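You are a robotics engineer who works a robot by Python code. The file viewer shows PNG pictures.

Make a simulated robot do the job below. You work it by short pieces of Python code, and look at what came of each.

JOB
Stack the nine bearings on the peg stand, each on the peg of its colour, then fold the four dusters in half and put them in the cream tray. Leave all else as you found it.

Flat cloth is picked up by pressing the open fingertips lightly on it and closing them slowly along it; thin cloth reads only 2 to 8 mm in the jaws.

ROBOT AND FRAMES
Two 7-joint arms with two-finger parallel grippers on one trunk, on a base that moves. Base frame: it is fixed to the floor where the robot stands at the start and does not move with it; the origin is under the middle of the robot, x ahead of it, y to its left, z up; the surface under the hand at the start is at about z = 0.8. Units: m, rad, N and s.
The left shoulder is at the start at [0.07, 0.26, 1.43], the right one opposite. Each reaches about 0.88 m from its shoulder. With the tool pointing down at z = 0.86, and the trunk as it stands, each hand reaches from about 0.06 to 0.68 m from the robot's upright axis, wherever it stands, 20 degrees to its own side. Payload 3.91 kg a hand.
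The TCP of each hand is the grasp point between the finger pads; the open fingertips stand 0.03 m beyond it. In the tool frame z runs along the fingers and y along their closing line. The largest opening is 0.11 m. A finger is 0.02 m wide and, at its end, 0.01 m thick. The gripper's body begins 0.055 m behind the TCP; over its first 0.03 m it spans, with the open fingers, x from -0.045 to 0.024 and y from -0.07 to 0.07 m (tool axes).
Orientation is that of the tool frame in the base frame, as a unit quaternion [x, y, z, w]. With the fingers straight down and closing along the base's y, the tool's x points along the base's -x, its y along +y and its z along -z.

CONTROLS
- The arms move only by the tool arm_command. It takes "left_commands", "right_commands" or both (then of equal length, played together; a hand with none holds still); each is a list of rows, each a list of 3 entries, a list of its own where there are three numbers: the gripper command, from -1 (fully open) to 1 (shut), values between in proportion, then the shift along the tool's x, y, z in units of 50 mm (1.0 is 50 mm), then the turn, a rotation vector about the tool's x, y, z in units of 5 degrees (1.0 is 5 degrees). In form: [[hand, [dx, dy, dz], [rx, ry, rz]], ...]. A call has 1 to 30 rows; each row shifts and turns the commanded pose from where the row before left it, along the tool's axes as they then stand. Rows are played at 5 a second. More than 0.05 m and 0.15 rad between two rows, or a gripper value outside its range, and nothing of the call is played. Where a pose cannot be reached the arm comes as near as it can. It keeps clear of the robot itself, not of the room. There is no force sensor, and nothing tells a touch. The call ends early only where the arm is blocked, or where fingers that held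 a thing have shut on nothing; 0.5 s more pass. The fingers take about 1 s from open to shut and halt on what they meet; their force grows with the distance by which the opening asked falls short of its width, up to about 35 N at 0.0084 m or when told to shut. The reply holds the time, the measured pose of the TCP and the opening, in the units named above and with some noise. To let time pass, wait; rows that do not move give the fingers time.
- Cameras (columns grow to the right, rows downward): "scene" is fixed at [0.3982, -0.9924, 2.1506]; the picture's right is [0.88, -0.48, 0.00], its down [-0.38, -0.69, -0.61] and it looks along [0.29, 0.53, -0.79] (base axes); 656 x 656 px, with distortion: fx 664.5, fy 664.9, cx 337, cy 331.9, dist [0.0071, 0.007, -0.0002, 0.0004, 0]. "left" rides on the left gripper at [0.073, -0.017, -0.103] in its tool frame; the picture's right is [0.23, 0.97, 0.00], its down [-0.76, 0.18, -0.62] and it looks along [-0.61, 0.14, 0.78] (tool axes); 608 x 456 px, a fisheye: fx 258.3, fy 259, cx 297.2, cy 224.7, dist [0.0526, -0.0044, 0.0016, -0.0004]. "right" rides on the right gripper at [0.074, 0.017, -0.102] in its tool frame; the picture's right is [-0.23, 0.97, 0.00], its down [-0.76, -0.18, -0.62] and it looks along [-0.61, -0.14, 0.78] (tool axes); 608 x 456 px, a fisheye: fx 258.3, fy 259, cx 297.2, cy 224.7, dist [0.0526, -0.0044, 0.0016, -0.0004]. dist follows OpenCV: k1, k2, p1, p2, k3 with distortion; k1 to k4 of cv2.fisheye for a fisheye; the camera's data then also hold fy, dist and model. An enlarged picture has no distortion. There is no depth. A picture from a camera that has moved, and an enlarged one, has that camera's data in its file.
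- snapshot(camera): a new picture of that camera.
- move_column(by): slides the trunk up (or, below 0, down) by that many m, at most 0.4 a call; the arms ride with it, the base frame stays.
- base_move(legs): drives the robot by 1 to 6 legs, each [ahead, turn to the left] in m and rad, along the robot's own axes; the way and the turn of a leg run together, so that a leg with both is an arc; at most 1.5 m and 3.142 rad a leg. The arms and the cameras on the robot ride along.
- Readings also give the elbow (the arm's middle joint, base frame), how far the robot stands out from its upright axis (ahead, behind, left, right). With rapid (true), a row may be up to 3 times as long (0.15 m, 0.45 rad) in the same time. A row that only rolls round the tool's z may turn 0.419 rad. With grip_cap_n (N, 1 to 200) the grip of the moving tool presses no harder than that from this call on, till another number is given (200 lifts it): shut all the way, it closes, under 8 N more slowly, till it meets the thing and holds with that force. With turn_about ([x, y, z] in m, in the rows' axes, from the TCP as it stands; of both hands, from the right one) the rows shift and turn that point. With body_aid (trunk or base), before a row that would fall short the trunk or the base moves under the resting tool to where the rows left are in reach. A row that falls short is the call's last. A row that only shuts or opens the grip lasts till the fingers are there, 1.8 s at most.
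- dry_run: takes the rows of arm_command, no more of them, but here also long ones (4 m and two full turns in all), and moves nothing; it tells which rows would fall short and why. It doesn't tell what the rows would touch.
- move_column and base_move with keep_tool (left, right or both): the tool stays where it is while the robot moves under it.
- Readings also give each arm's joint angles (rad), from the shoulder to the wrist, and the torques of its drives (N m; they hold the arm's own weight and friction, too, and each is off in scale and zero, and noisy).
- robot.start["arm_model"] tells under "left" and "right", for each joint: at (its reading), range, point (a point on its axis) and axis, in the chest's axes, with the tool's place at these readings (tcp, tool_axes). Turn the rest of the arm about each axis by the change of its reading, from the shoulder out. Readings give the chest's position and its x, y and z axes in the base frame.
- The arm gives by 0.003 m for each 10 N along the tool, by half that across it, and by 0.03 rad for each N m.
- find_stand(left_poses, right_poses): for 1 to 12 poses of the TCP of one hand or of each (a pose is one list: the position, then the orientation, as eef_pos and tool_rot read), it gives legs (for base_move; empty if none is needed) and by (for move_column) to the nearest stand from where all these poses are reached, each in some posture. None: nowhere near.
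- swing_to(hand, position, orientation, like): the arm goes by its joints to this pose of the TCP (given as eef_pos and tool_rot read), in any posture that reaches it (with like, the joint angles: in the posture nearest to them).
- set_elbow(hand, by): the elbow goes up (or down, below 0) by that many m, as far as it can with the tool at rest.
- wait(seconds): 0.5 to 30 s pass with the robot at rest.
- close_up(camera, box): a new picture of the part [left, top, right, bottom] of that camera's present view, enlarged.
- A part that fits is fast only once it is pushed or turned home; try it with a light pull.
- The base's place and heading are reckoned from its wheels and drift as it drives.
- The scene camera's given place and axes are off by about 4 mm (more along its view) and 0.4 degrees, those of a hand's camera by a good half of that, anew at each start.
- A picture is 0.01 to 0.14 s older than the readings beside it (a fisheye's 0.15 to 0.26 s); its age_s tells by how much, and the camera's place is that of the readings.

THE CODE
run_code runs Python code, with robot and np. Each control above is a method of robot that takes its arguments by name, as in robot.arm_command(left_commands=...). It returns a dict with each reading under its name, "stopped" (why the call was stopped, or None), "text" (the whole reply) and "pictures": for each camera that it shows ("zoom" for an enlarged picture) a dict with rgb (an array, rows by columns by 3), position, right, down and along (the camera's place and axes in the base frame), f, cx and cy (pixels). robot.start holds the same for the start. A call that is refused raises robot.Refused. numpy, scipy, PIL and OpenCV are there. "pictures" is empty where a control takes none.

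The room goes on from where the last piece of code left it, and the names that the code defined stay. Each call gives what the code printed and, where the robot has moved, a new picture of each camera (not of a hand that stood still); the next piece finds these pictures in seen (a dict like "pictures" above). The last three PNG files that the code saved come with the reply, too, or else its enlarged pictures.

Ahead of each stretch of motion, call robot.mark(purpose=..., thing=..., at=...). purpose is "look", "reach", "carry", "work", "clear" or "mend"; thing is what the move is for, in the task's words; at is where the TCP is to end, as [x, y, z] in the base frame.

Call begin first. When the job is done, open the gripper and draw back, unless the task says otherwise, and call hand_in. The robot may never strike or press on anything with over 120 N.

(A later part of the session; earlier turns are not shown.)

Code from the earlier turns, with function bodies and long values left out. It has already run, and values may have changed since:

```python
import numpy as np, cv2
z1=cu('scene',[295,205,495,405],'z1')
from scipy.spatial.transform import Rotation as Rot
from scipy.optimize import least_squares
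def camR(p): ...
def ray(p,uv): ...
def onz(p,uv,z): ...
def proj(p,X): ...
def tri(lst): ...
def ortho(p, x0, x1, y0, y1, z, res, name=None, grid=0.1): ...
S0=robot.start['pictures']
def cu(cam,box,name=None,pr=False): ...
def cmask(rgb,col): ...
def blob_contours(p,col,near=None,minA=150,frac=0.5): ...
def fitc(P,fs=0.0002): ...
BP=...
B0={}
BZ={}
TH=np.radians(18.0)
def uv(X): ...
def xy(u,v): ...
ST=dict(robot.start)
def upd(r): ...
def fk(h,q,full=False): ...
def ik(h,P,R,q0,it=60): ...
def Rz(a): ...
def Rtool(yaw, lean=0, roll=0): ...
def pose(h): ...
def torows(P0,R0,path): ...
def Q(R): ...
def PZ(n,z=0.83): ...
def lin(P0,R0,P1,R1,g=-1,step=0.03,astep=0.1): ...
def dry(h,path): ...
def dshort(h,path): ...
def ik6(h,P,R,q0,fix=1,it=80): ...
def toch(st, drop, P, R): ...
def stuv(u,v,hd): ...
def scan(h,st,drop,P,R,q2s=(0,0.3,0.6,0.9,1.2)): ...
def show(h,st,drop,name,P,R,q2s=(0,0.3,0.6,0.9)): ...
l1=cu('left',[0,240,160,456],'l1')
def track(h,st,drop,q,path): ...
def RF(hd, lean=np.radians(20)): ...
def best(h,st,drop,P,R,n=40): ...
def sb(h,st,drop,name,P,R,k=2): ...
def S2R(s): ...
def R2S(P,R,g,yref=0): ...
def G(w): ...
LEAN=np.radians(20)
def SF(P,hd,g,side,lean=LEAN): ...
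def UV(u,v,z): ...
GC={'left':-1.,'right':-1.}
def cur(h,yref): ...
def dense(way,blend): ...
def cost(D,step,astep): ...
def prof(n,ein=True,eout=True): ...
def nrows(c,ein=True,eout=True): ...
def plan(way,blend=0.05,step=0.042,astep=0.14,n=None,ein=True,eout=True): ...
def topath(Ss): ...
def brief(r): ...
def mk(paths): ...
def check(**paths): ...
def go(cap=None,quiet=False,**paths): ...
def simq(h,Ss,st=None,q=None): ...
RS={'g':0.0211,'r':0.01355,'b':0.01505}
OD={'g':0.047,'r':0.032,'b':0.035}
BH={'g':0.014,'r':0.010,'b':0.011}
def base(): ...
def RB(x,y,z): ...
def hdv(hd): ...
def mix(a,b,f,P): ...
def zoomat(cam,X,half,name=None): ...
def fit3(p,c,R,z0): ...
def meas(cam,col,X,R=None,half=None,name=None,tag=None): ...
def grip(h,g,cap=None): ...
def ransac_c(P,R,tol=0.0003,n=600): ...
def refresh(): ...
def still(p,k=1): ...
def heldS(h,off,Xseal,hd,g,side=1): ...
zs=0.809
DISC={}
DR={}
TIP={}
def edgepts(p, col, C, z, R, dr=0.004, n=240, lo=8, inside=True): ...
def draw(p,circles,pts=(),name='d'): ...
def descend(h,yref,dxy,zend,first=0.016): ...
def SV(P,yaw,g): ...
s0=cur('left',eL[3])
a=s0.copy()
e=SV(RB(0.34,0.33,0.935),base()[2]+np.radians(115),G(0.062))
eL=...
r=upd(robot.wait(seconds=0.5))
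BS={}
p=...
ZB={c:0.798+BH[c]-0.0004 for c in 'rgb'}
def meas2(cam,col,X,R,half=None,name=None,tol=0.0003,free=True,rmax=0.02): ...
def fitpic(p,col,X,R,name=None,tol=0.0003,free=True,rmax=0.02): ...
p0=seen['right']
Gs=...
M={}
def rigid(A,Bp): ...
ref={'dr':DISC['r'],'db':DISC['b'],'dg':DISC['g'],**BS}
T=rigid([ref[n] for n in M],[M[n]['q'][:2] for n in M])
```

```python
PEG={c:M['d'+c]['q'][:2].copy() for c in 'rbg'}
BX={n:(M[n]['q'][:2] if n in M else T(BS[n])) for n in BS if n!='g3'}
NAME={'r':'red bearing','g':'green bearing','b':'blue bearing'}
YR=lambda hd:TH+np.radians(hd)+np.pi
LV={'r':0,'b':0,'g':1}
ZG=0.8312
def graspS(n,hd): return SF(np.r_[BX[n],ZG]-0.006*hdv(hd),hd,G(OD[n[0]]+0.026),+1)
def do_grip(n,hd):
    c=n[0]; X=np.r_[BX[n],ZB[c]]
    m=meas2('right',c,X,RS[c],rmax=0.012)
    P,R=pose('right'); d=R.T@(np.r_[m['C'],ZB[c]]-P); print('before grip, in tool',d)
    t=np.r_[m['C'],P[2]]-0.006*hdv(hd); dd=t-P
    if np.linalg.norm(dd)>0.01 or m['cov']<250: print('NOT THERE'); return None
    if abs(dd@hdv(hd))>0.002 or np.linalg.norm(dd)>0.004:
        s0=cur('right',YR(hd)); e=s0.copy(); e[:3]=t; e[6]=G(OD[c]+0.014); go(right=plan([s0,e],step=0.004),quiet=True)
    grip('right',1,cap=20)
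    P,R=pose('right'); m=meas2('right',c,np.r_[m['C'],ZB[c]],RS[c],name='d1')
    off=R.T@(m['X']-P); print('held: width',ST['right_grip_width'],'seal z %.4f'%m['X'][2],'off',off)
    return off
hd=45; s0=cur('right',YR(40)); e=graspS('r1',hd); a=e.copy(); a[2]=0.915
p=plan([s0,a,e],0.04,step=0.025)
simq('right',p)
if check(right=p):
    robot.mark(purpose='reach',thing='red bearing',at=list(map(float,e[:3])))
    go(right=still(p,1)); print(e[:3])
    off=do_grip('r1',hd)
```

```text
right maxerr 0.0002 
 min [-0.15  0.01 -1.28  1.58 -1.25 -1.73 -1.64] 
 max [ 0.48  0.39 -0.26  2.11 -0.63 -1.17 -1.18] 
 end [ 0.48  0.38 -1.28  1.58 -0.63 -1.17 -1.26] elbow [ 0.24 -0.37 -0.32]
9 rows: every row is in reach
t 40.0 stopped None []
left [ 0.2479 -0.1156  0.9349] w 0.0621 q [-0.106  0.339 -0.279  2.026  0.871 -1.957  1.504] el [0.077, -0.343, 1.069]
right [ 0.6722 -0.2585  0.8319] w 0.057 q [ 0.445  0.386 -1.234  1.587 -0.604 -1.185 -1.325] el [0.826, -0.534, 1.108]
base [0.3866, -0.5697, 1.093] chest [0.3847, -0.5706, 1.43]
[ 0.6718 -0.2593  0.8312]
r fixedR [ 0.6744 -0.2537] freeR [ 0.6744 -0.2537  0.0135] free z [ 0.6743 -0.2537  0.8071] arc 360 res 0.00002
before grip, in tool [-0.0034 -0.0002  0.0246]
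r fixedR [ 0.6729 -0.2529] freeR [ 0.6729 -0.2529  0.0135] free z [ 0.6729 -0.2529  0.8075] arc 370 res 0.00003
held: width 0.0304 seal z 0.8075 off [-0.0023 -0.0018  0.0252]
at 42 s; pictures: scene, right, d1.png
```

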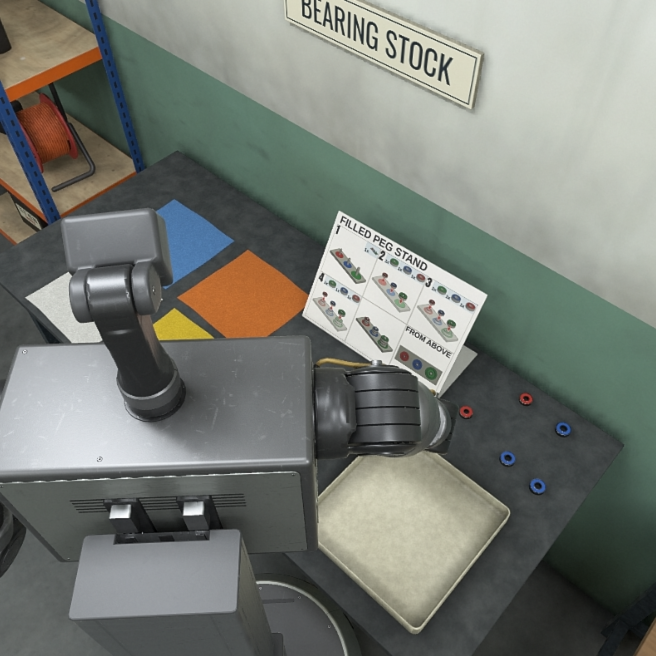

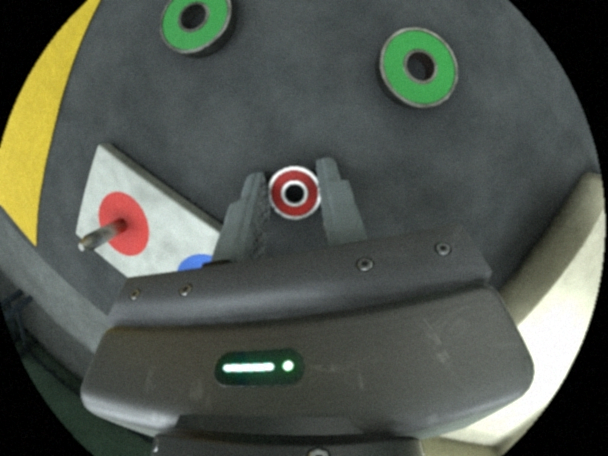

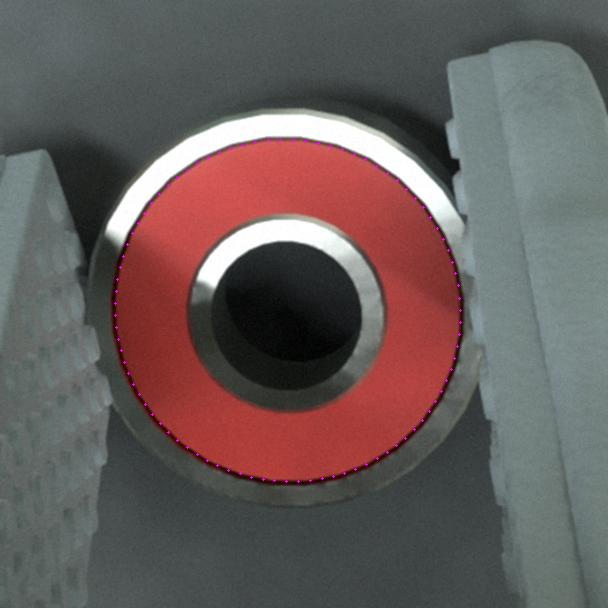

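```python
TIPR={'r':0.0027,'b':0.0038,'g':0.005}; BORE={'r':0.006,'b':0.0075,'g':0.0085}
HP=42
def hoverS(c,off): return heldS('right',off,np.r_[PEG[c],zs+TIP[c]+0.005+BH[c]],HP,1)
def align(c,off):
    P,R=pose('right'); X=P+R@off
    p=zoomat('right',X,62)
    mh=fitpic(p,c,X,RS[c],rmax=0.002)
    # the disc: only contour points off the held bearing
    cs=blob_contours(p,c,(304,304,300)); o=np.vstack([t[0] for t in cs]); H,W=p['rgb'].shape[:2]
    o=o[(o[:,0]>2)&(o[:,1]>2)&(o[:,0]<W-3)&(o[:,1]<H-3)][::2]
    o=o[np.linalg.norm(onz(p,o,mh['X'][2])[:,:2]-mh['X'][:2],axis=1)>OD[c]/2+0.0012]
    P3=onz(p,o,zs); k=abs(np.linalg.norm(P3[:,:2]-PEG[c],axis=1)-DR[c])<0.004
    C,fr=ransac_c(P3[k],DR[c],0.0002,800); k=abs(np.linalg.norm(P3[:,:2]-C,axis=1)-DR[c])<0.0004
    C=least_squares(lambda c_:np.linalg.norm(P3[k,:2]-c_,axis=1)-DR[c],C,loss='cauchy',f_scale=0.0001,x_scale=0.001).x
    ang=np.arctan2(*(P3[k,:2]-C).T); cov=len(set((ang//0.1745).astype(int)))*10
    print('disc',C,'arc',cov,'known',PEG[c],'bearing',mh['X'],'off now',R.T@(mh['X']-P),'delta mm',((C-mh['X'][:2])*1000).round(2))
    draw(p,[(C,zs,DR[c]),(C,zs+TIP[c],TIPR[c]),(mh['X'][:2],mh['X'][2]-BH[c]+0.0004,BORE[c])],name='d1')
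    return C-mh['X'][:2],mh['X'],C
def carry(n,hd,off,via=()):
    c=n[0]; s0=cur('right',YR(hd)); e=hoverS(c,off)
    zc=max(0.912,e[2]+0.008)
    a=s0.copy(); a[2]=zc; b=e.copy(); b[2]=zc
    w=[s0,a]+[mix(a,b,f,UV(u,v,zc)) for f,u,v in via]+[b,e]
    p=plan(w,[0,0.03]+[0.1]*len(via)+[0.02,0],step=0.036)
    simq('right',p); t=e.copy(); t[2]=0.842+LV[c]*BH[c]
    if not check(right=np.vstack([p,plan([e,t],step=0.03)])): return None
    robot.mark(purpose='carry',thing=NAME[c],at=list(map(float,t[:3])))
    go(right=still(p,2)); print(e[:3])
    return align(c,off)
AL=carry('r1',45,off)
```

```text
right maxerr 0.0001 
 min [ 0.22  0.01 -1.17  1.47 -1.22 -1.57 -1.3 ] 
 max [ 0.45  0.38 -0.65  1.77 -0.69 -1.23 -1.07] 
 end [ 0.45  0.03 -1.06  1.47 -0.98 -1.46 -1.07] elbow [ 0.25 -0.24 -0.33]
10 rows: every row is in reach
t 44.3 stopped None []
left [ 0.2476 -0.1156  0.9348] w 0.0621 q [-0.106  0.339 -0.279  2.026  0.871 -1.957  1.504] el [0.077, -0.343, 1.069]
right [ 0.5594 -0.1946  0.8892] w 0.0304 q [ 0.447  0.03  -1.044  1.463 -0.965 -1.456 -1.094] el [0.716, -0.463, 1.095]
base [0.3866, -0.5697, 1.093] chest [0.3842, -0.5704, 1.43]
[ 0.5591 -0.1956  0.8904]
r fixedR [ 0.561  -0.1883] freeR [ 0.561  -0.1883  0.0135] free z [ 0.561  -0.1883  0.8644] arc 370 res 0.00005
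disc [ 0.5603 -0.1892] arc 140 known [ 0.5607 -0.1891] bearing [ 0.561  -0.1883  0.8644] off now [-0.0025 -0.0018  0.0254] delta mm [-0.66 -0.95]
at 44 s; pictures: scene, right, d1.png
```

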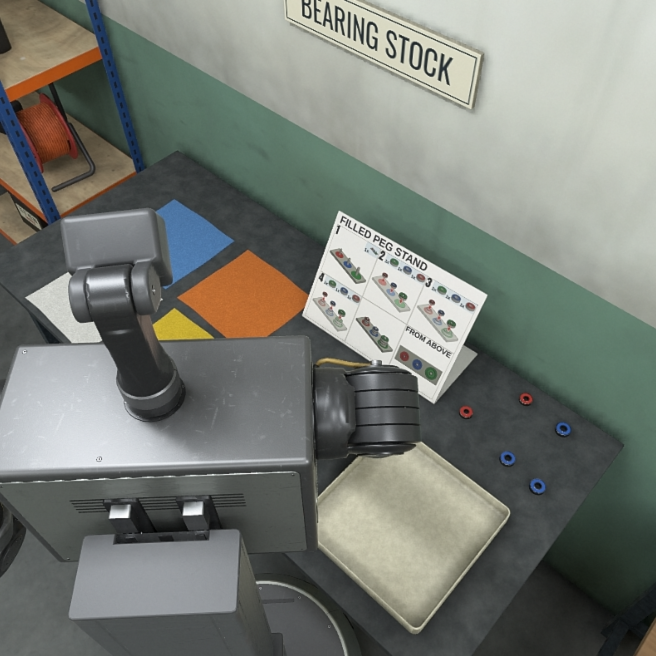

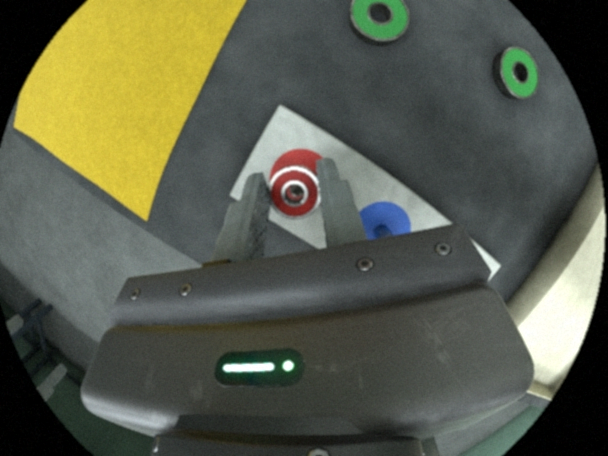

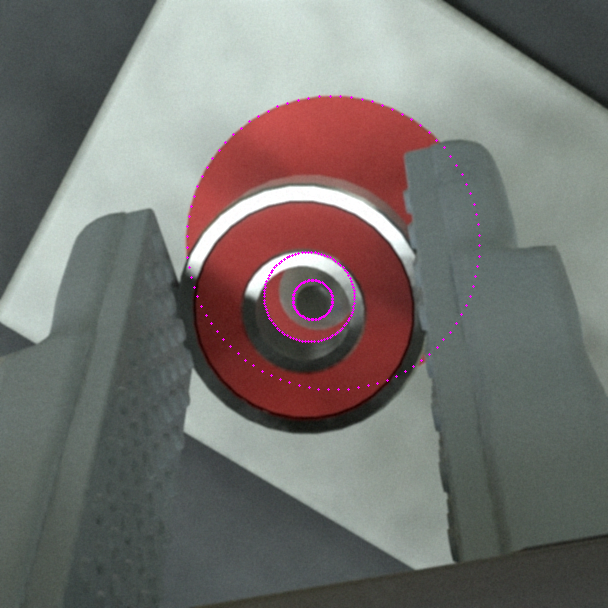

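```python
def plane(p,a,b):
    d=ray(p,[a,b]); n=np.cross(d[0],d[1]); n/=np.linalg.norm(n); return n,n@np.array(p['position'])
def line2(p1,a1_,b1_,p2,a2_,b2_,vs):
    n1,c1=plane(p1,a1_,b1_); n2,c2=plane(p2,a2_,b2_); vv=np.r_[xy(0,1),0]
    for v in vs:
        X=np.linalg.solve(np.array([n1,n2,vv]),[c1,c2,v]); print(uv(X),X[2])
wl=cu('scene',[150,60,650,340],'d3')
line2(l1,(0,530),(340,542),S0['scene'],(135,52),(655,328),(0,-0.8))
ZSEAT=0.8095
def place(c,AL):
    d,X,C=AL; P,R=pose('right')
    zend=P[2]-(X[2]-(ZSEAT+(LV[c]+1)*BH[c]-0.0004))
    p=descend('right',YR(HP),d,zend)
    robot.mark(purpose='carry',thing=NAME[c],at=list(map(float,p[-1,:3])))
    go(right=still(p,1),quiet=True); P1,R1=pose('right')
    Xe=X+P1-P; pz=zoomat('right',Xe,62,'d2'); m=fitpic(pz,c,Xe,RS[c],rmax=0.002)
    print('aim',p[-1,:3],'at',P1,'seal',m['X'],'slip mm',((m['X']-Xe)*1000).round(1))
    ok=abs(m['X'][2]-(ZSEAT+(LV[c]+1)*BH[c]-0.0004))<0.003 and np.linalg.norm(m['X'][:2]-C)<0.002
    print('seated' if ok else 'CHECK'); 
    if ok: LV[c]+=1; PEG[c]=C.copy()
    return ok
ok=place('r',AL)
```

```text
[1.0072 0.    ] 1.1411193798187862
[ 1.0461 -0.8   ] 1.1482382274916694
r fixedR [ 0.5606 -0.1898] freeR [ 0.5606 -0.1898  0.0136] free z [ 0.5607 -0.1897  0.8199] arc 360 res 0.00006
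aim [ 0.5587 -0.1956  0.8439] at [ 0.5591 -0.1961  0.8441] seal [ 0.5607 -0.1897  0.8199] slip mm [0.  0.1 0.6]
seated
at 47 s; pictures: scene, right, d3.png, d2.png
```

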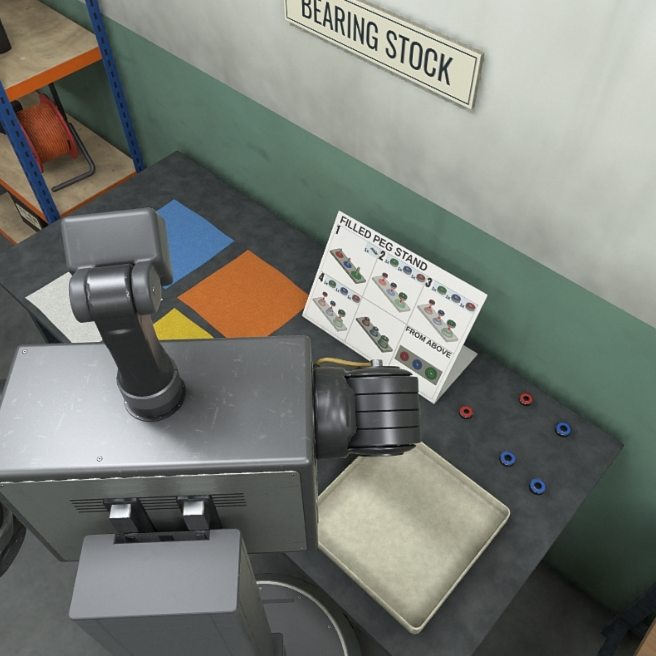

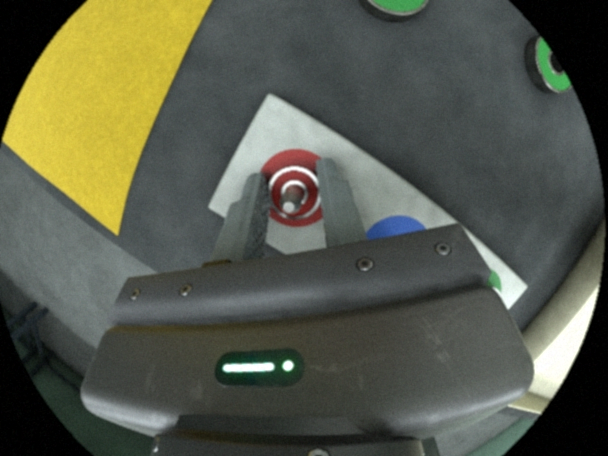

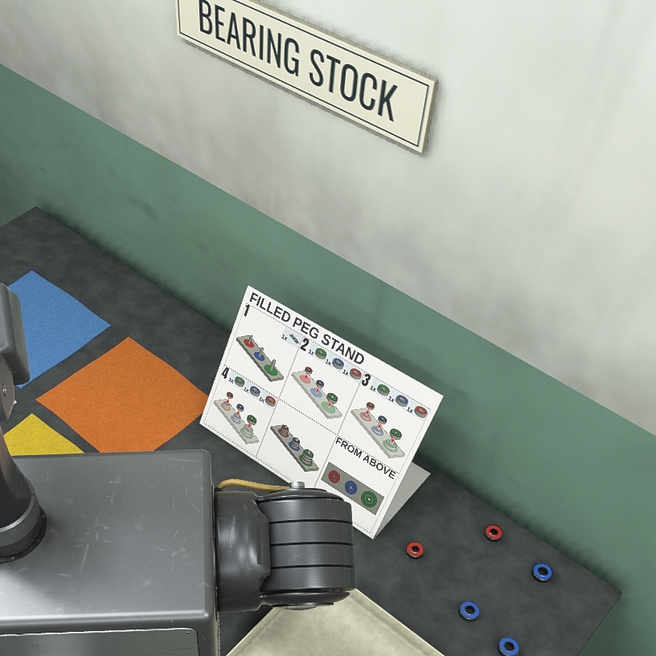

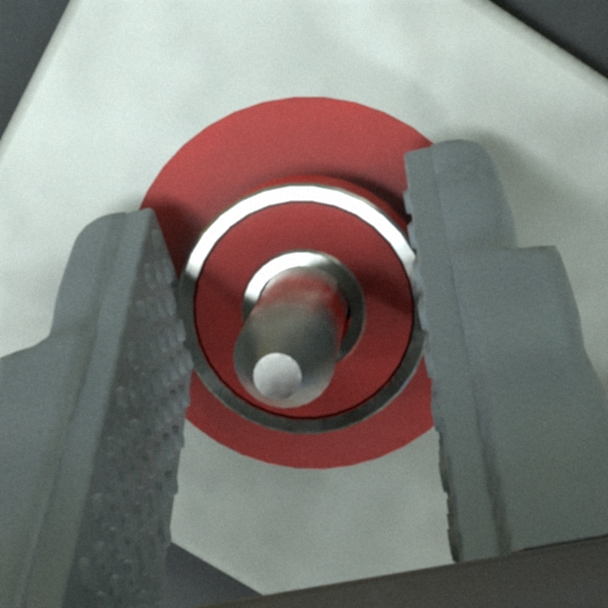

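```python
line2(l1,(0,530),(340,542),wl,(0,64),(655,432),(0,-0.8))
LEANS={}
def graspS(n,hd,lean=LEAN):
    ahead=0.006+0.024*(np.tan(lean)-np.tan(LEAN))
    s=SF(np.r_[BX[n],ZG+ (0.03*np.cos(lean)+0.01*np.sin(lean))-(0.03*np.cos(LEAN)+0.01*np.sin(LEAN))]-ahead*hdv(hd),hd,G(OD[n[0]]+0.026),+1,lean)
    s[:3]+=0.0018*S2R(s)[:,1]; return s
def scene_check(n):
    X=np.r_[BS[n],ZB[n[0]]]; m=meas2('scene',n[0],X,RS[n[0]],half=30); print(n,'moved mm',((m['C']-BS[n])*1000).round(1)); return np.linalg.norm(m['C']-BS[n])<0.002
def do_grip(n,hd,lean=LEAN):
    c=n[0]; X=np.r_[BX[n],ZB[c]]
    try: m=meas2('right',c,X,RS[c],rmax=0.012)
    except Exception as ex: print('NOT THERE',ex); return None
    print('found off by mm',((m['C']-BX[n])*1000).round(1))
    if np.linalg.norm(m['C']-BX[n])>0.01 or m['cov']<250: print('NOT THERE'); return None
    BX[n]=m['C']; e=graspS(n,hd,lean); s0=cur('right',YR(hd)); dd=e[:3]-s0[:3]; print('left to go mm',(dd*1000).round(1))
    if abs(dd@hdv(hd))>0.0022 or np.linalg.norm(dd[:2])>0.0045 or dd[2]<-0.0014:
        e[6]=G(OD[c]+0.012); go(right=plan([s0,e],step=0.004),quiet=True)
    grip('right',1,cap=20)
    P,R=pose('right'); m=meas2('right',c,np.r_[m['C'],ZB[c]],RS[c],name='d3')
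    off=R.T@(m['X']-P); print('held: width',ST['right_grip_width'],'seal z %.4f'%m['X'][2],'off',off)
    return off if abs(ST['right_grip_width']-OD[c]+0.0017)<0.003 else None
def nextpick(cprev,n,hd,via=(),lean=LEAN):
    s0=cur('right',YR(HP)); s0[6]=G(OD[cprev]+0.014)
    a=s0.copy(); a[2]=0.915; e=graspS(n,hd,lean); b=e.copy(); b[2]=0.905
    w=[s0,a]+[mix(a,b,f,UV(u,v,0.915)) for f,u,v in via]+[b,e]
    p=plan(w,[0,0.02]+[0.12]*len(via)+[0.04,0],step=0.04)
    simq('right',p)
    if not check(right=p): return None
    robot.mark(purpose='clear',thing=NAME[cprev],at=list(map(float,a[:3])))
    grip('right',s0[6])
    robot.mark(purpose='reach',thing=NAME[n[0]],at=list(map(float,e[:3])))
    go(right=still(p,1)); print(e[:3])
    return do_grip(n,hd,lean)
if scene_check('b1'): off=nextpick('r','b1',-10,via=[(0.5,0.66,-0.66)])
```

```text
[1.0426 0.    ] 1.1482912932480316
[ 1.0565 -0.8   ] 1.150339318437099
b fixedR [ 1.0585 -0.5799] freeR [ 1.0585 -0.5799  0.0151] free z [ 1.0583 -0.5801  0.8092] arc 360 res 0.00002
b1 moved mm [0. 0.]
right maxerr 0.0002 
 min [-0.25 -0.06 -1.22  1.39 -1.23 -1.69 -2.1 ] 
 max [ 0.51  0.35  0.93  2.06 -0.56 -1.07 -1.07] 
 end [-0.25  0.35  0.56  1.5  -0.56 -1.07 -2.09] elbow [ 0.01 -0.4  -0.35]
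21 rows: every row is in reach
t 52.1 stopped None []
left [ 0.2477 -0.1159  0.9349] w 0.0621 q [-0.106  0.339 -0.279  2.026  0.871 -1.957  1.504] el [0.078, -0.343, 1.069]
right [ 1.0509 -0.5695  0.8317] w 0.0598 q [-0.244  0.328  0.585  1.501 -0.538 -1.08  -2.128] el [0.743, -0.744, 1.082]
base [0.3866, -0.5697, 1.093] chest [0.3844, -0.5709, 1.4301]
[ 1.0513 -0.5684  0.8312]
b fixedR [ 1.0622 -0.5692] freeR [ 1.0622 -0.5692  0.015 ] free z [ 1.0622 -0.5692  0.8082] arc 360 res 0.00003
found off by mm [ 5.3 -3.5]
left to go mm [ 5.6 -2.3 -0.5]
b fixedR [ 1.0629 -0.5692] freeR [ 1.0629 -0.5692  0.015 ] free z [ 1.0628 -0.5692  0.8085] arc 360 res 0.00009
held: width 0.0336 seal z 0.8085 off [-0.0002 -0.0021  0.0246]
at 54 s; pictures: scene, right, d3.png
```

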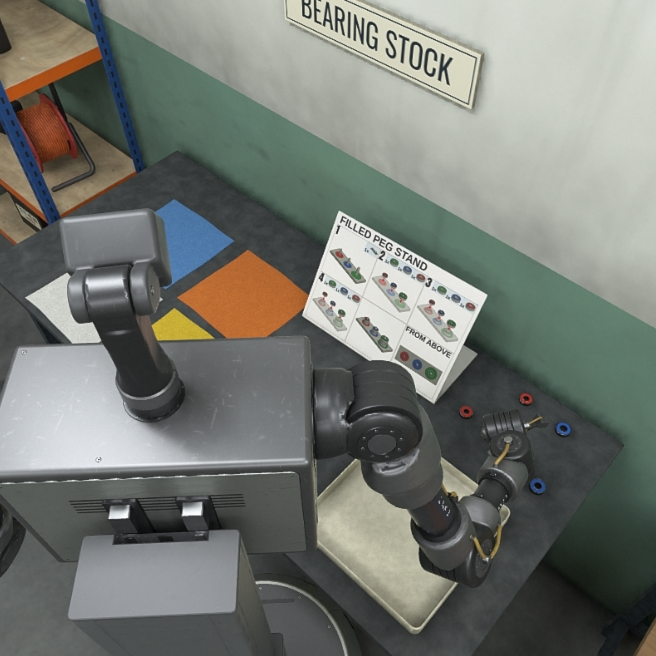

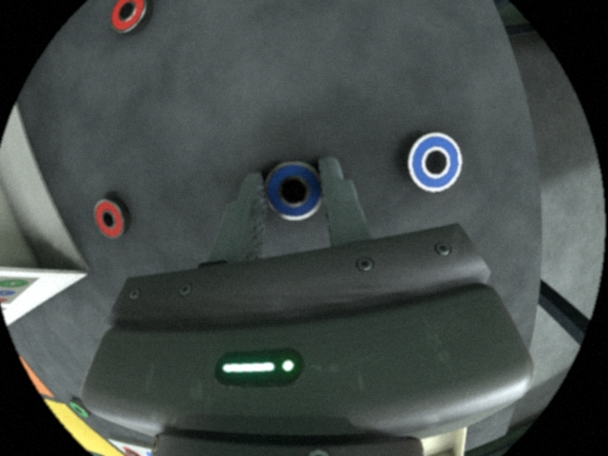

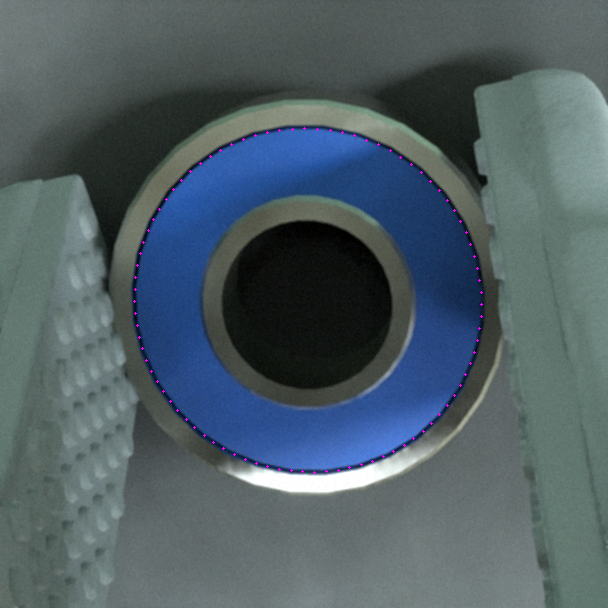

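```python
dfar=BX['b1']-T(BS['b1'])
for n in ('b2','r2','r3','b3'):
    BX[n]=T(BS[n])+dfar
    if n!='b3':
        try:
            m=meas2('right',n[0],np.r_[BX[n],ZB[n[0]]],RS[n[0]],half=45); print(n,(m['C']-BX[n])*1000)
            if n=='b2': BX[n]=m['C']
        except Exception as ex: print(n,ex)
AL=carry('b1',-10,off,via=[(0.5,0.66,-0.68)])
```

```text
b fixedR [ 1.0766 -0.6532] freeR [ 1.0766 -0.6532  0.015 ] free z [ 1.0765 -0.6536  0.8077] arc 370 res 0.00002
b2 [-0.198   0.4327]
r fixedR [ 1.0538 -0.4261] freeR [ 1.0538 -0.4261  0.0137] free z [ 1.0542 -0.4277  0.8091] arc 360 res 0.00004
r2 [0.3082 0.3414]
r fixedR [ 1.1983 -0.4676] freeR [ 1.1983 -0.4676  0.0136] free z [ 1.1979 -0.468   0.8081] arc 360 res 0.00004
r3 [0.3322 0.0733]
right maxerr 0.0002 
 min [-0.23 -0.13 -0.85  1.54 -1.44 -1.72 -2.1 ] 
 max [ 0.24  0.32  1.04  2.08 -0.64 -1.13 -0.82] 
 end [ 0.24  0.08 -0.85  1.69 -1.43 -1.61 -0.82] elbow [ 0.18 -0.27 -0.36]
22 rows: every row is in reach
t 58.7 stopped None []
left [ 0.2477 -0.1157  0.9349] w 0.0621 q [-0.106  0.339 -0.279  2.026  0.871 -1.957  1.504] el [0.077, -0.343, 1.069]
right [ 0.58   -0.2758  0.8894] w 0.0336 q [ 0.267  0.161 -0.97   1.735 -1.1   -1.559 -1.025] el [0.733, -0.54, 1.07]
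base [0.3866, -0.5697, 1.093] chest [0.3844, -0.5706, 1.4299]
[ 0.5808 -0.2742  0.894 ]
b fixedR [ 0.5826 -0.2677] freeR [ 0.5826 -0.2677  0.0149] free z [ 0.5824 -0.2677  0.8654] arc 360 res 0.00004
disc [ 0.5829 -0.2658] arc 150 known [ 0.5831 -0.266 ] bearing [ 0.5824 -0.2677  0.8654] off now [-0.0006 -0.0019  0.0254] delta mm [0.49 1.92]
at 59 s; pictures: scene, right, d1.png
```

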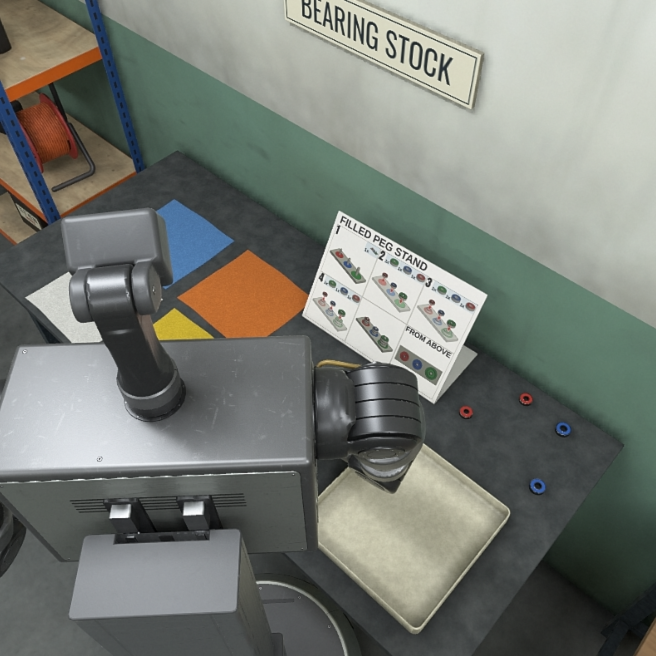

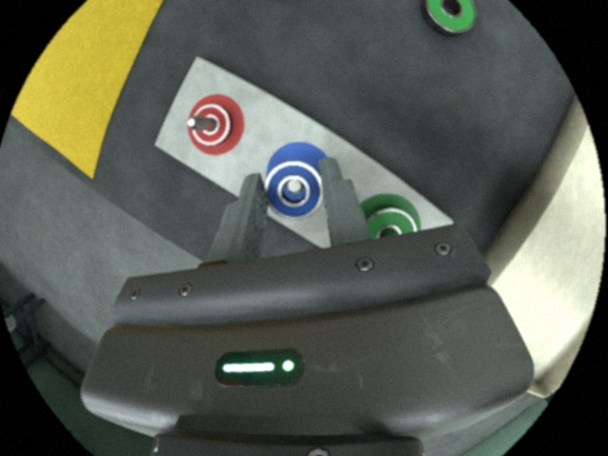

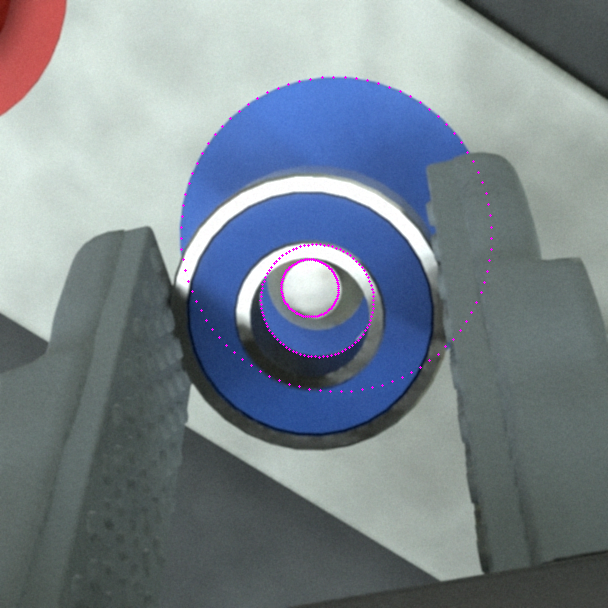

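```python
P,R=pose('right'); print('rot err vs plan',Rot.from_matrix(R@S2R(hoverS('b',off)).T).as_rotvec())
CH={h:pose(h) for h in('left','right')}; LOG=[]
_ac=robot.arm_command
def armc(**kw):
    before={h:pose(h) for h in CH}
    r=upd(_ac(**kw))
    for h in CH:
        if h+'_commands' in kw:
            Pc,Rc=CH[h]; Pb,Rb=before[h]
            for g,d,w in kw[h+'_commands']:
                dR=Rot.from_rotvec(np.radians(np.array(w)*5)).as_matrix()
                Pc=Pc+Rc@np.array(d)*0.05; Rc=Rc@dR; Pb=Pb+Rb@np.array(d)*0.05; Rb=Rb@dR
            CH[h]=(Pc,Rc); Pm,Rm=pose(h)
            LOG.append((h,len(kw[h+'_commands']),(Pm-Pc)*1000,Rot.from_matrix(Rm@Rc.T).as_rotvec()*1000,(Pm-Pb)*1000,Rot.from_matrix(Rm@Rb.T).as_rotvec()*1000))
    return r
def showlog(k=10):
    for l in LOG[-k:]: print(l[0],l[1],'chain',l[2].round(1),l[3].round(1),'| fresh',l[4].round(1),l[5].round(1))
def grip(h,g,cap=None):
    kw={h+'_commands':[[float(g),[0,0,0],[0,0,0]]]}
    if cap: kw['grip_cap_n']=cap
    r=armc(**kw); GC[h]=g
    if r['stopped']: print(r['text'])
    return r
def go(cap=None,quiet=False,**paths):
    n=len(list(paths.values())[0]); k=int(np.ceil(n/30)); m=int(np.ceil(n/k))
    for i in range(0,n,m):
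        kw=mk({h:S[i:i+m] for h,S in paths.items()})
        if cap: kw['grip_cap_n']=cap
        r=armc(**kw)
        for h,S in paths.items(): GC[h]=float(np.clip(S[min(i+m,n)-1][6],-1,1))
        if r['stopped'] or 'short' in r['text']: print(r['text']); break
    if not quiet: brief(r)
    return r
def descend(h,yref,dxy,zend):
    s0=cur(h,yref); e=s0.copy(); e[:2]+=dxy
    z=s0[2]; zsq=[z-0.0005,z-0.004,z-0.009,z-0.015]
    zsq=[q for q in zsq if q>zend+0.004]
    rem=zsq[-1]-zend; k=max(1,int(np.ceil(rem/0.009)))
    zsq+=list(zsq[-1]-rem*np.cumsum(prof(k+1,False,True))/prof(k+1,False,True).sum())
    p=np.tile(e,(len(zsq),1)); p[:,2]=zsq
    return p
ok=place('b',AL)
if ok:
    m=None
    off=nextpick('b','g1',45)
showlog()
```

```text
rot err vs plan [ 0.0034 -0.0024  0.0046]
b fixedR [ 0.5831 -0.2653] freeR [ 0.5831 -0.2653  0.0151] free z [ 0.5832 -0.2653  0.8209] arc 340 res 0.00008
aim [ 0.5805 -0.2739  0.8441] at [ 0.5808 -0.2734  0.8445] seal [ 0.5832 -0.2653  0.8209] slip mm [-0.   0.1  0.4]
seated
right maxerr 0.0002 
 min [ 0.18  0.06 -1.25  1.14 -1.26 -1.66 -1.42] 
 max [ 0.64  0.21 -0.7   1.76 -0.64 -0.99 -0.91] 
 end [ 0.64  0.18 -1.19  1.14 -0.64 -0.99 -1.42] elbow [ 0.3 -0.3 -0.3]
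10 rows: every row is in reach
t 63.8 stopped None []
left [ 0.248  -0.1155  0.9349] w 0.0621 q [-0.106  0.339 -0.279  2.026  0.871 -1.957  1.504] el [0.077, -0.343, 1.069]
right [ 0.6954 -0.137   0.832 ] w 0.0733 q [ 0.627  0.178 -1.157  1.143 -0.637 -0.998 -1.449] el [0.789, -0.44, 1.132]
base [0.3866, -0.5697, 1.093] chest [0.3849, -0.5704, 1.4301]
[ 0.6951 -0.1372  0.8312]
g fixedR [ 0.6966 -0.1311] freeR [ 0.6964 -0.1303  0.0205] free z [ 0.6955 -0.1308  0.8072] arc 210 res 0.00003
found off by mm [ 0.4 -0. ]
NOT THERE
right 10 chain [0.3 0.5 0.4] [-0.  0.  0.] | fresh [0.3 0.5 0.4] [-0.  0.  0.]
right 1 chain [0.4 0.6 0.3] [-0.  0.  0.] | fresh [ 0.1  0.1 -0.1] [0. 0. 0.]
right 11 chain [0.8 0.8 1.1] [-0.8  2.1  0.7] | fresh [0.3 0.2 0.8] [-0.8  2.1  0.7]
at 64 s; pictures: scene, right, d2.png
```

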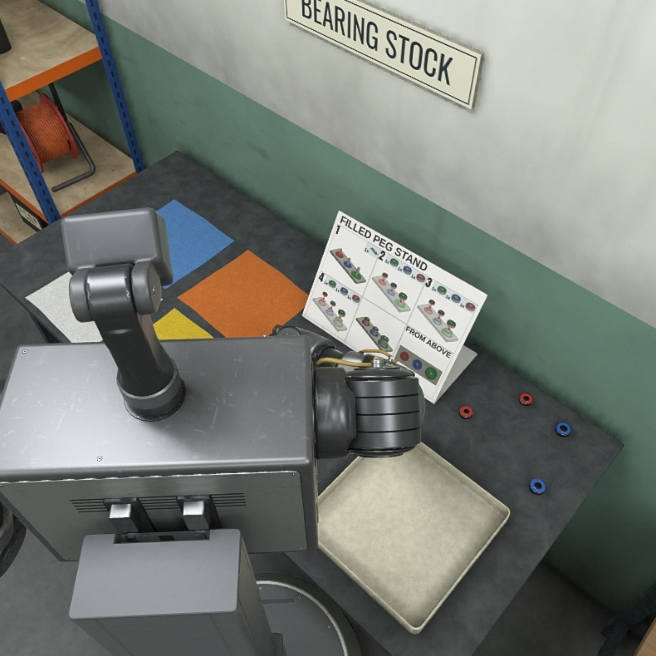

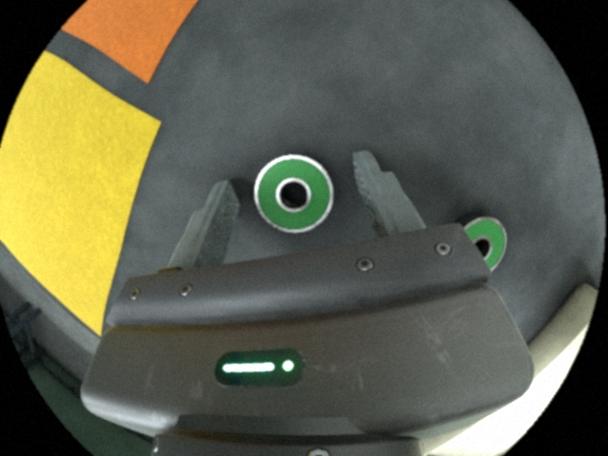

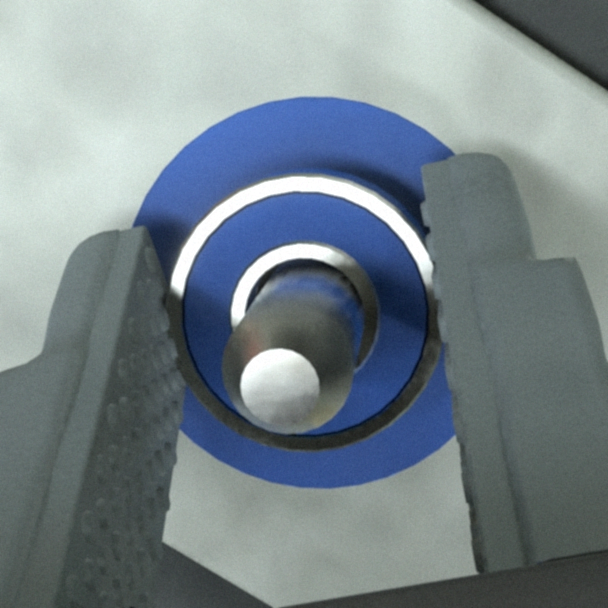

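```python
def cmask(rgb,col):
    f=cv2.GaussianBlur(rgb,(0,0),1.0).astype(float); r,g,b=f[...,0],f[...,1],f[...,2]
    d={'r':r-np.maximum(g,b),'g':g-np.maximum(r,b),'b':b-np.maximum(r,g)}[col]
    return 160*d/(f.max(2)+25)
def cur(h,yref):
    P,R=CH[h]; return R2S(P,R,GC[h],yref)
def mk(paths):
    return {h+'_commands':torows(*CH[h],topath(Ss)) for h,Ss in paths.items()}
# shift the chain by the mean offset seen so far
CH['right']=(CH['right'][0]+np.array([0.0005,0.0006,0.0006]),Rot.from_rotvec([-0.0003,0.0008,0.0003]).as_matrix()@CH['right'][1])
def place(c,AL):
    d,X,C=AL; P,R=pose('right'); Pc=CH['right'][0].copy()
    zend=Pc[2]-(X[2]-(ZSEAT+(LV[c]+1)*BH[c]-0.0004))
    p=descend('right',YR(HP),d,zend)
    robot.mark(purpose='carry',thing=NAME[c],at=list(map(float,p[-1,:3])))
    go(right=still(p,1),quiet=True); P1,R1=pose('right')
    Xe=X+P1-P; pz=zoomat('right',Xe,62,'d2'); m=fitpic(pz,c,Xe,RS[c],rmax=0.002)
    print('aim',p[-1,:3],'at',P1,'seal',m['X'],'slip mm',((m['X']-Xe)*1000).round(1))
    ok=abs(m['X'][2]-(ZSEAT+(LV[c]+1)*BH[c]-0.0004))<0.003 and np.linalg.norm(m['X'][:2]-C)<0.002
    print('seated' if ok else 'CHECK')
    if ok: LV[c]+=1; PEG[c]=C.copy()
    return ok
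robot.mark(purpose='reach',thing='green bearing',at=list(map(float,CH['right'][0])))
off=do_grip('g1',45)
if off is not None: AL=carry('g1',45,off)
showlog(3)
```

```text
g fixedR [ 0.6963 -0.131 ] freeR [ 0.6963 -0.1304  0.0206] free z [ 0.6956 -0.1308  0.8083] arc 310 res 0.00005
found off by mm [0.2 0.1]
left to go mm [ 0.1  0.  -0.3]
g fixedR [ 0.6967 -0.1313] freeR [ 0.6967 -0.1313  0.0212] free z [ 0.6968 -0.1312  0.8123] arc 360 res 0.00004
held: width 0.0458 seal z 0.8123 off [-0.0003 -0.0018  0.0209]
right maxerr 0.0002 
 min [-0.06  0.08 -1.12  1.2  -1.44 -1.7  -1.42] 
 max [ 0.62  0.19 -0.51  1.99 -0.69 -1.04 -0.99] 
 end [-0.02  0.17 -0.66  1.97 -1.44 -1.68 -0.99] elbow [ 0.09 -0.31 -0.38]
13 rows: every row is in reach
t 68.5 stopped None []
left [ 0.2478 -0.1158  0.935 ] w 0.0621 q [-0.105  0.339 -0.281  2.026  0.871 -1.957  1.506] el [0.077, -0.343, 1.069]
right [ 0.6044 -0.3547  0.9015] w 0.0458 q [ 0.012  0.237 -0.759  1.984 -1.208 -1.656 -1.103] el [0.721, -0.635, 1.057]
base [0.3866, -0.5697, 1.093] chest [0.3846, -0.5709, 1.4297]
[ 0.605  -0.3545  0.9021]
g fixedR [ 0.6062 -0.348 ] freeR [ 0.6062 -0.3481  0.021 ] free z [ 0.6061 -0.3481  0.8812] arc 360 res 0.00005
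disc [ 0.6063 -0.3482] arc 140 known [ 0.6069 -0.3476] bearing [ 0.6061 -0.3481  0.8812] off now [-0.0007 -0.002   0.0213] delta mm [ 0.14 -0.13]
right 11 chain [0.8 0.8 1.1] [-0.8  2.1  0.7] | fresh [0.3 0.2 0.8] [-0.8  2.1  0.7]
right 1 chain [ 0.2 -0.9  0.6] [-0.3 -3.6  2.4] | fresh [-0.1 -1.1  0.1] [ 0.3 -4.9  2.1]
right 13 chain [-0.6 -0.2 -0.6] [-5.8 -4.7 -2.1] | fresh [-1.1  0.8 -0.9] [-5.6 -1.1 -4.5]
at 68 s; pictures: scene, right, d3.png, d1.png
```

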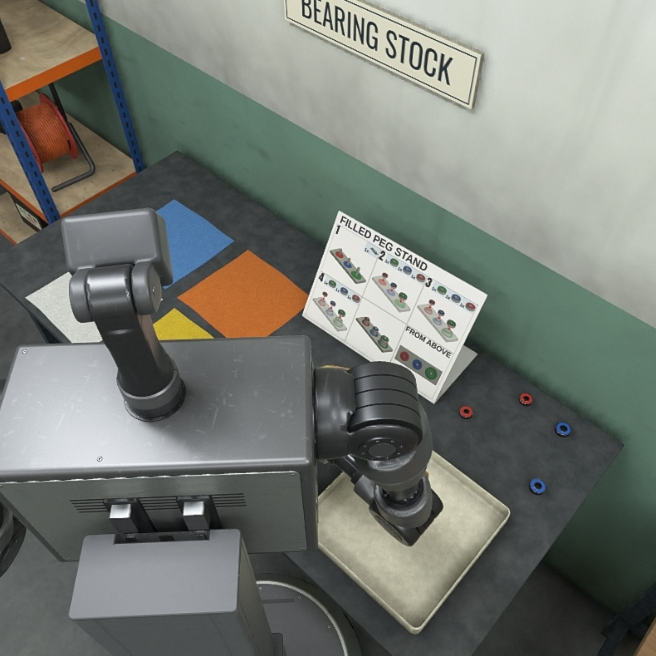

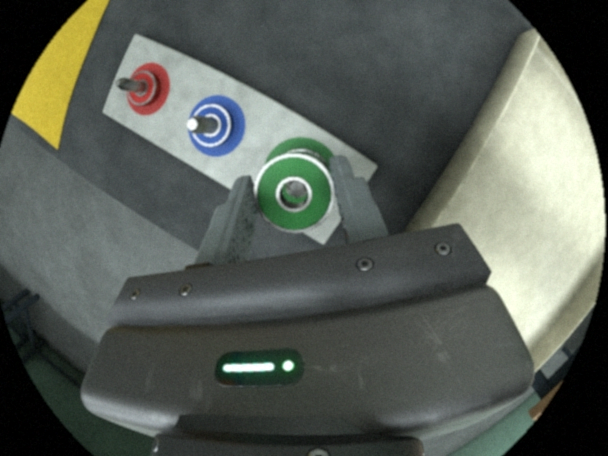

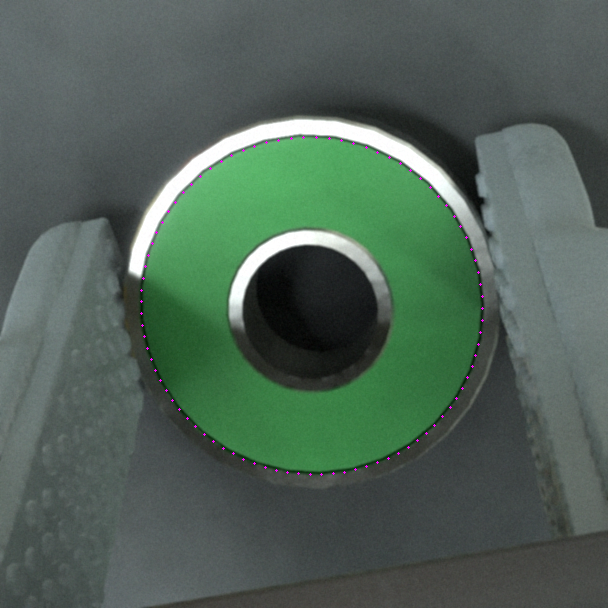

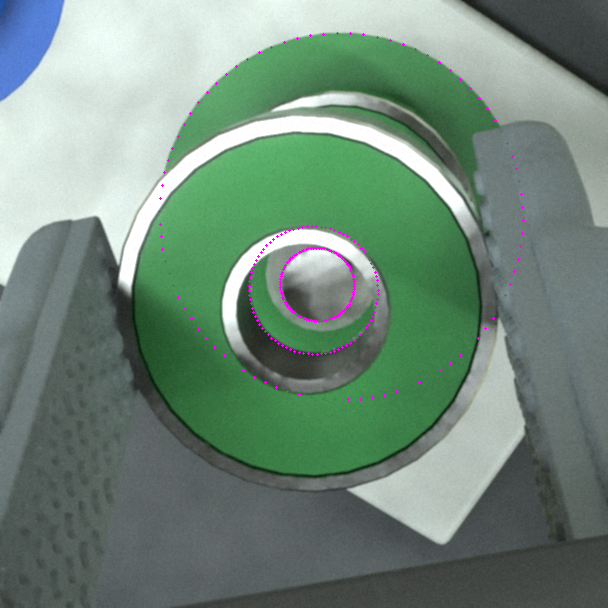

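```python
EXTRA={'r2':0.018}
def graspS(n,hd,lean=LEAN):
    ahead=0.006+0.024*(np.tan(lean)-np.tan(LEAN))
    s=SF(np.r_[BX[n],ZG+ (0.03*np.cos(lean)+0.01*np.sin(lean))-(0.03*np.cos(LEAN)+0.01*np.sin(LEAN))]-ahead*hdv(hd),hd,G(OD[n[0]]+EXTRA.get(n,0.024)),+1,lean)
    s[:3]+=0.0018*S2R(s)[:,1]; return s
print('card corner',uv(T(onz(z1,(457,651),0.798)[:2])+dfar),'r2',uv(BX['r2']))
ok=place('g',AL)
if ok and scene_check('r2'):
    off=nextpick('g','r2',30,via=[(0.6,0.72,-0.76)])
showlog(4)
```

```text
card corner [ 0.8423 -0.6606] r2 [ 0.8702 -0.7311]
g fixedR [ 0.6073 -0.3482] freeR [ 0.6073 -0.3482  0.0211] free z [ 0.6073 -0.3482  0.8377] arc 360 res 0.00005
aim [ 0.6052 -0.3546  0.858 ] at [ 0.6056 -0.355   0.858 ] seal [ 0.6073 -0.3482  0.8377] slip mm [-0.   0.2 -0. ]
seated
r fixedR [ 1.048 -0.437] freeR [ 1.0479 -0.4372  0.0138] free z [ 1.0369 -0.4466  0.8304] arc 360 res 0.00002
r2 moved mm [0.1 0.2]
right maxerr 0.0002 
 min [-0.36  0.2  -1.08  1.32 -1.31 -1.67 -2.06] 
 max [ 0.23  0.74  0.13  2.17 -0.74 -0.73 -0.74] 
 end [-0.01  0.67 -0.03  1.32 -0.74 -0.73 -2.06] elbow [ 0.1  -0.49 -0.3 ]
17 rows: every row is in reach
t 75.3 stopped None []
left [ 0.2482 -0.1156  0.935 ] w 0.0621 q [-0.105  0.34  -0.281  2.028  0.871 -1.958  1.506] el [0.077, -0.342, 1.069]
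right [ 1.0513 -0.4339  0.8328] w 0.0509 q [-0.023  0.654  0.012  1.319 -0.756 -0.75  -2.093] el [0.864, -0.712, 1.129]
base [0.3866, -0.5697, 1.093] chest [0.3852, -0.5705, 1.4294]
[ 1.0508 -0.4321  0.8312]
r fixedR [ 1.0517 -0.424 ] freeR [ 1.0517 -0.424   0.0134] free z [ 1.0513 -0.424   0.8059] arc 360 res 0.00003
found off by mm [-1.8  2.4]
left to go mm [-1.8  2.4  0. ]
r fixedR [ 1.0544 -0.4269] freeR [ 1.0546 -0.4269  0.0138] free z [ 1.0552 -0.4268  0.8102] arc 360 res 0.00003
held: width 0.031 seal z 0.8102 off [-0.0003 -0.0017  0.0236]
right 10 chain [ 0.4 -0.4  0. ] [ 1.1 -0.3 -3.6] | fresh [0.9 0.1 0.6] [ 7.   4.4 -1.5]
right 1 chain [ 0.2 -0.3 -0.3] [-1.6  0.4 -3.7] | fresh [-0.2  0.1 -0.3] [-2.7  0.7 -0.1]
right 18 chain [ 0.5 -1.8  1.6] [ 0.9 -0.6  1.4] | fresh [0.6 0.2 2. ] [ 2.5 -1.1  5.1]
right 1 chain [ 0.4 -1.6  1.3] [-0.4 -0.8 -3.3] | fresh [-0.1  0.2 -0.3] [-1.3 -0.2 -4.7]
at 77 s; pictures: scene, right, d2.png, d3.png
```

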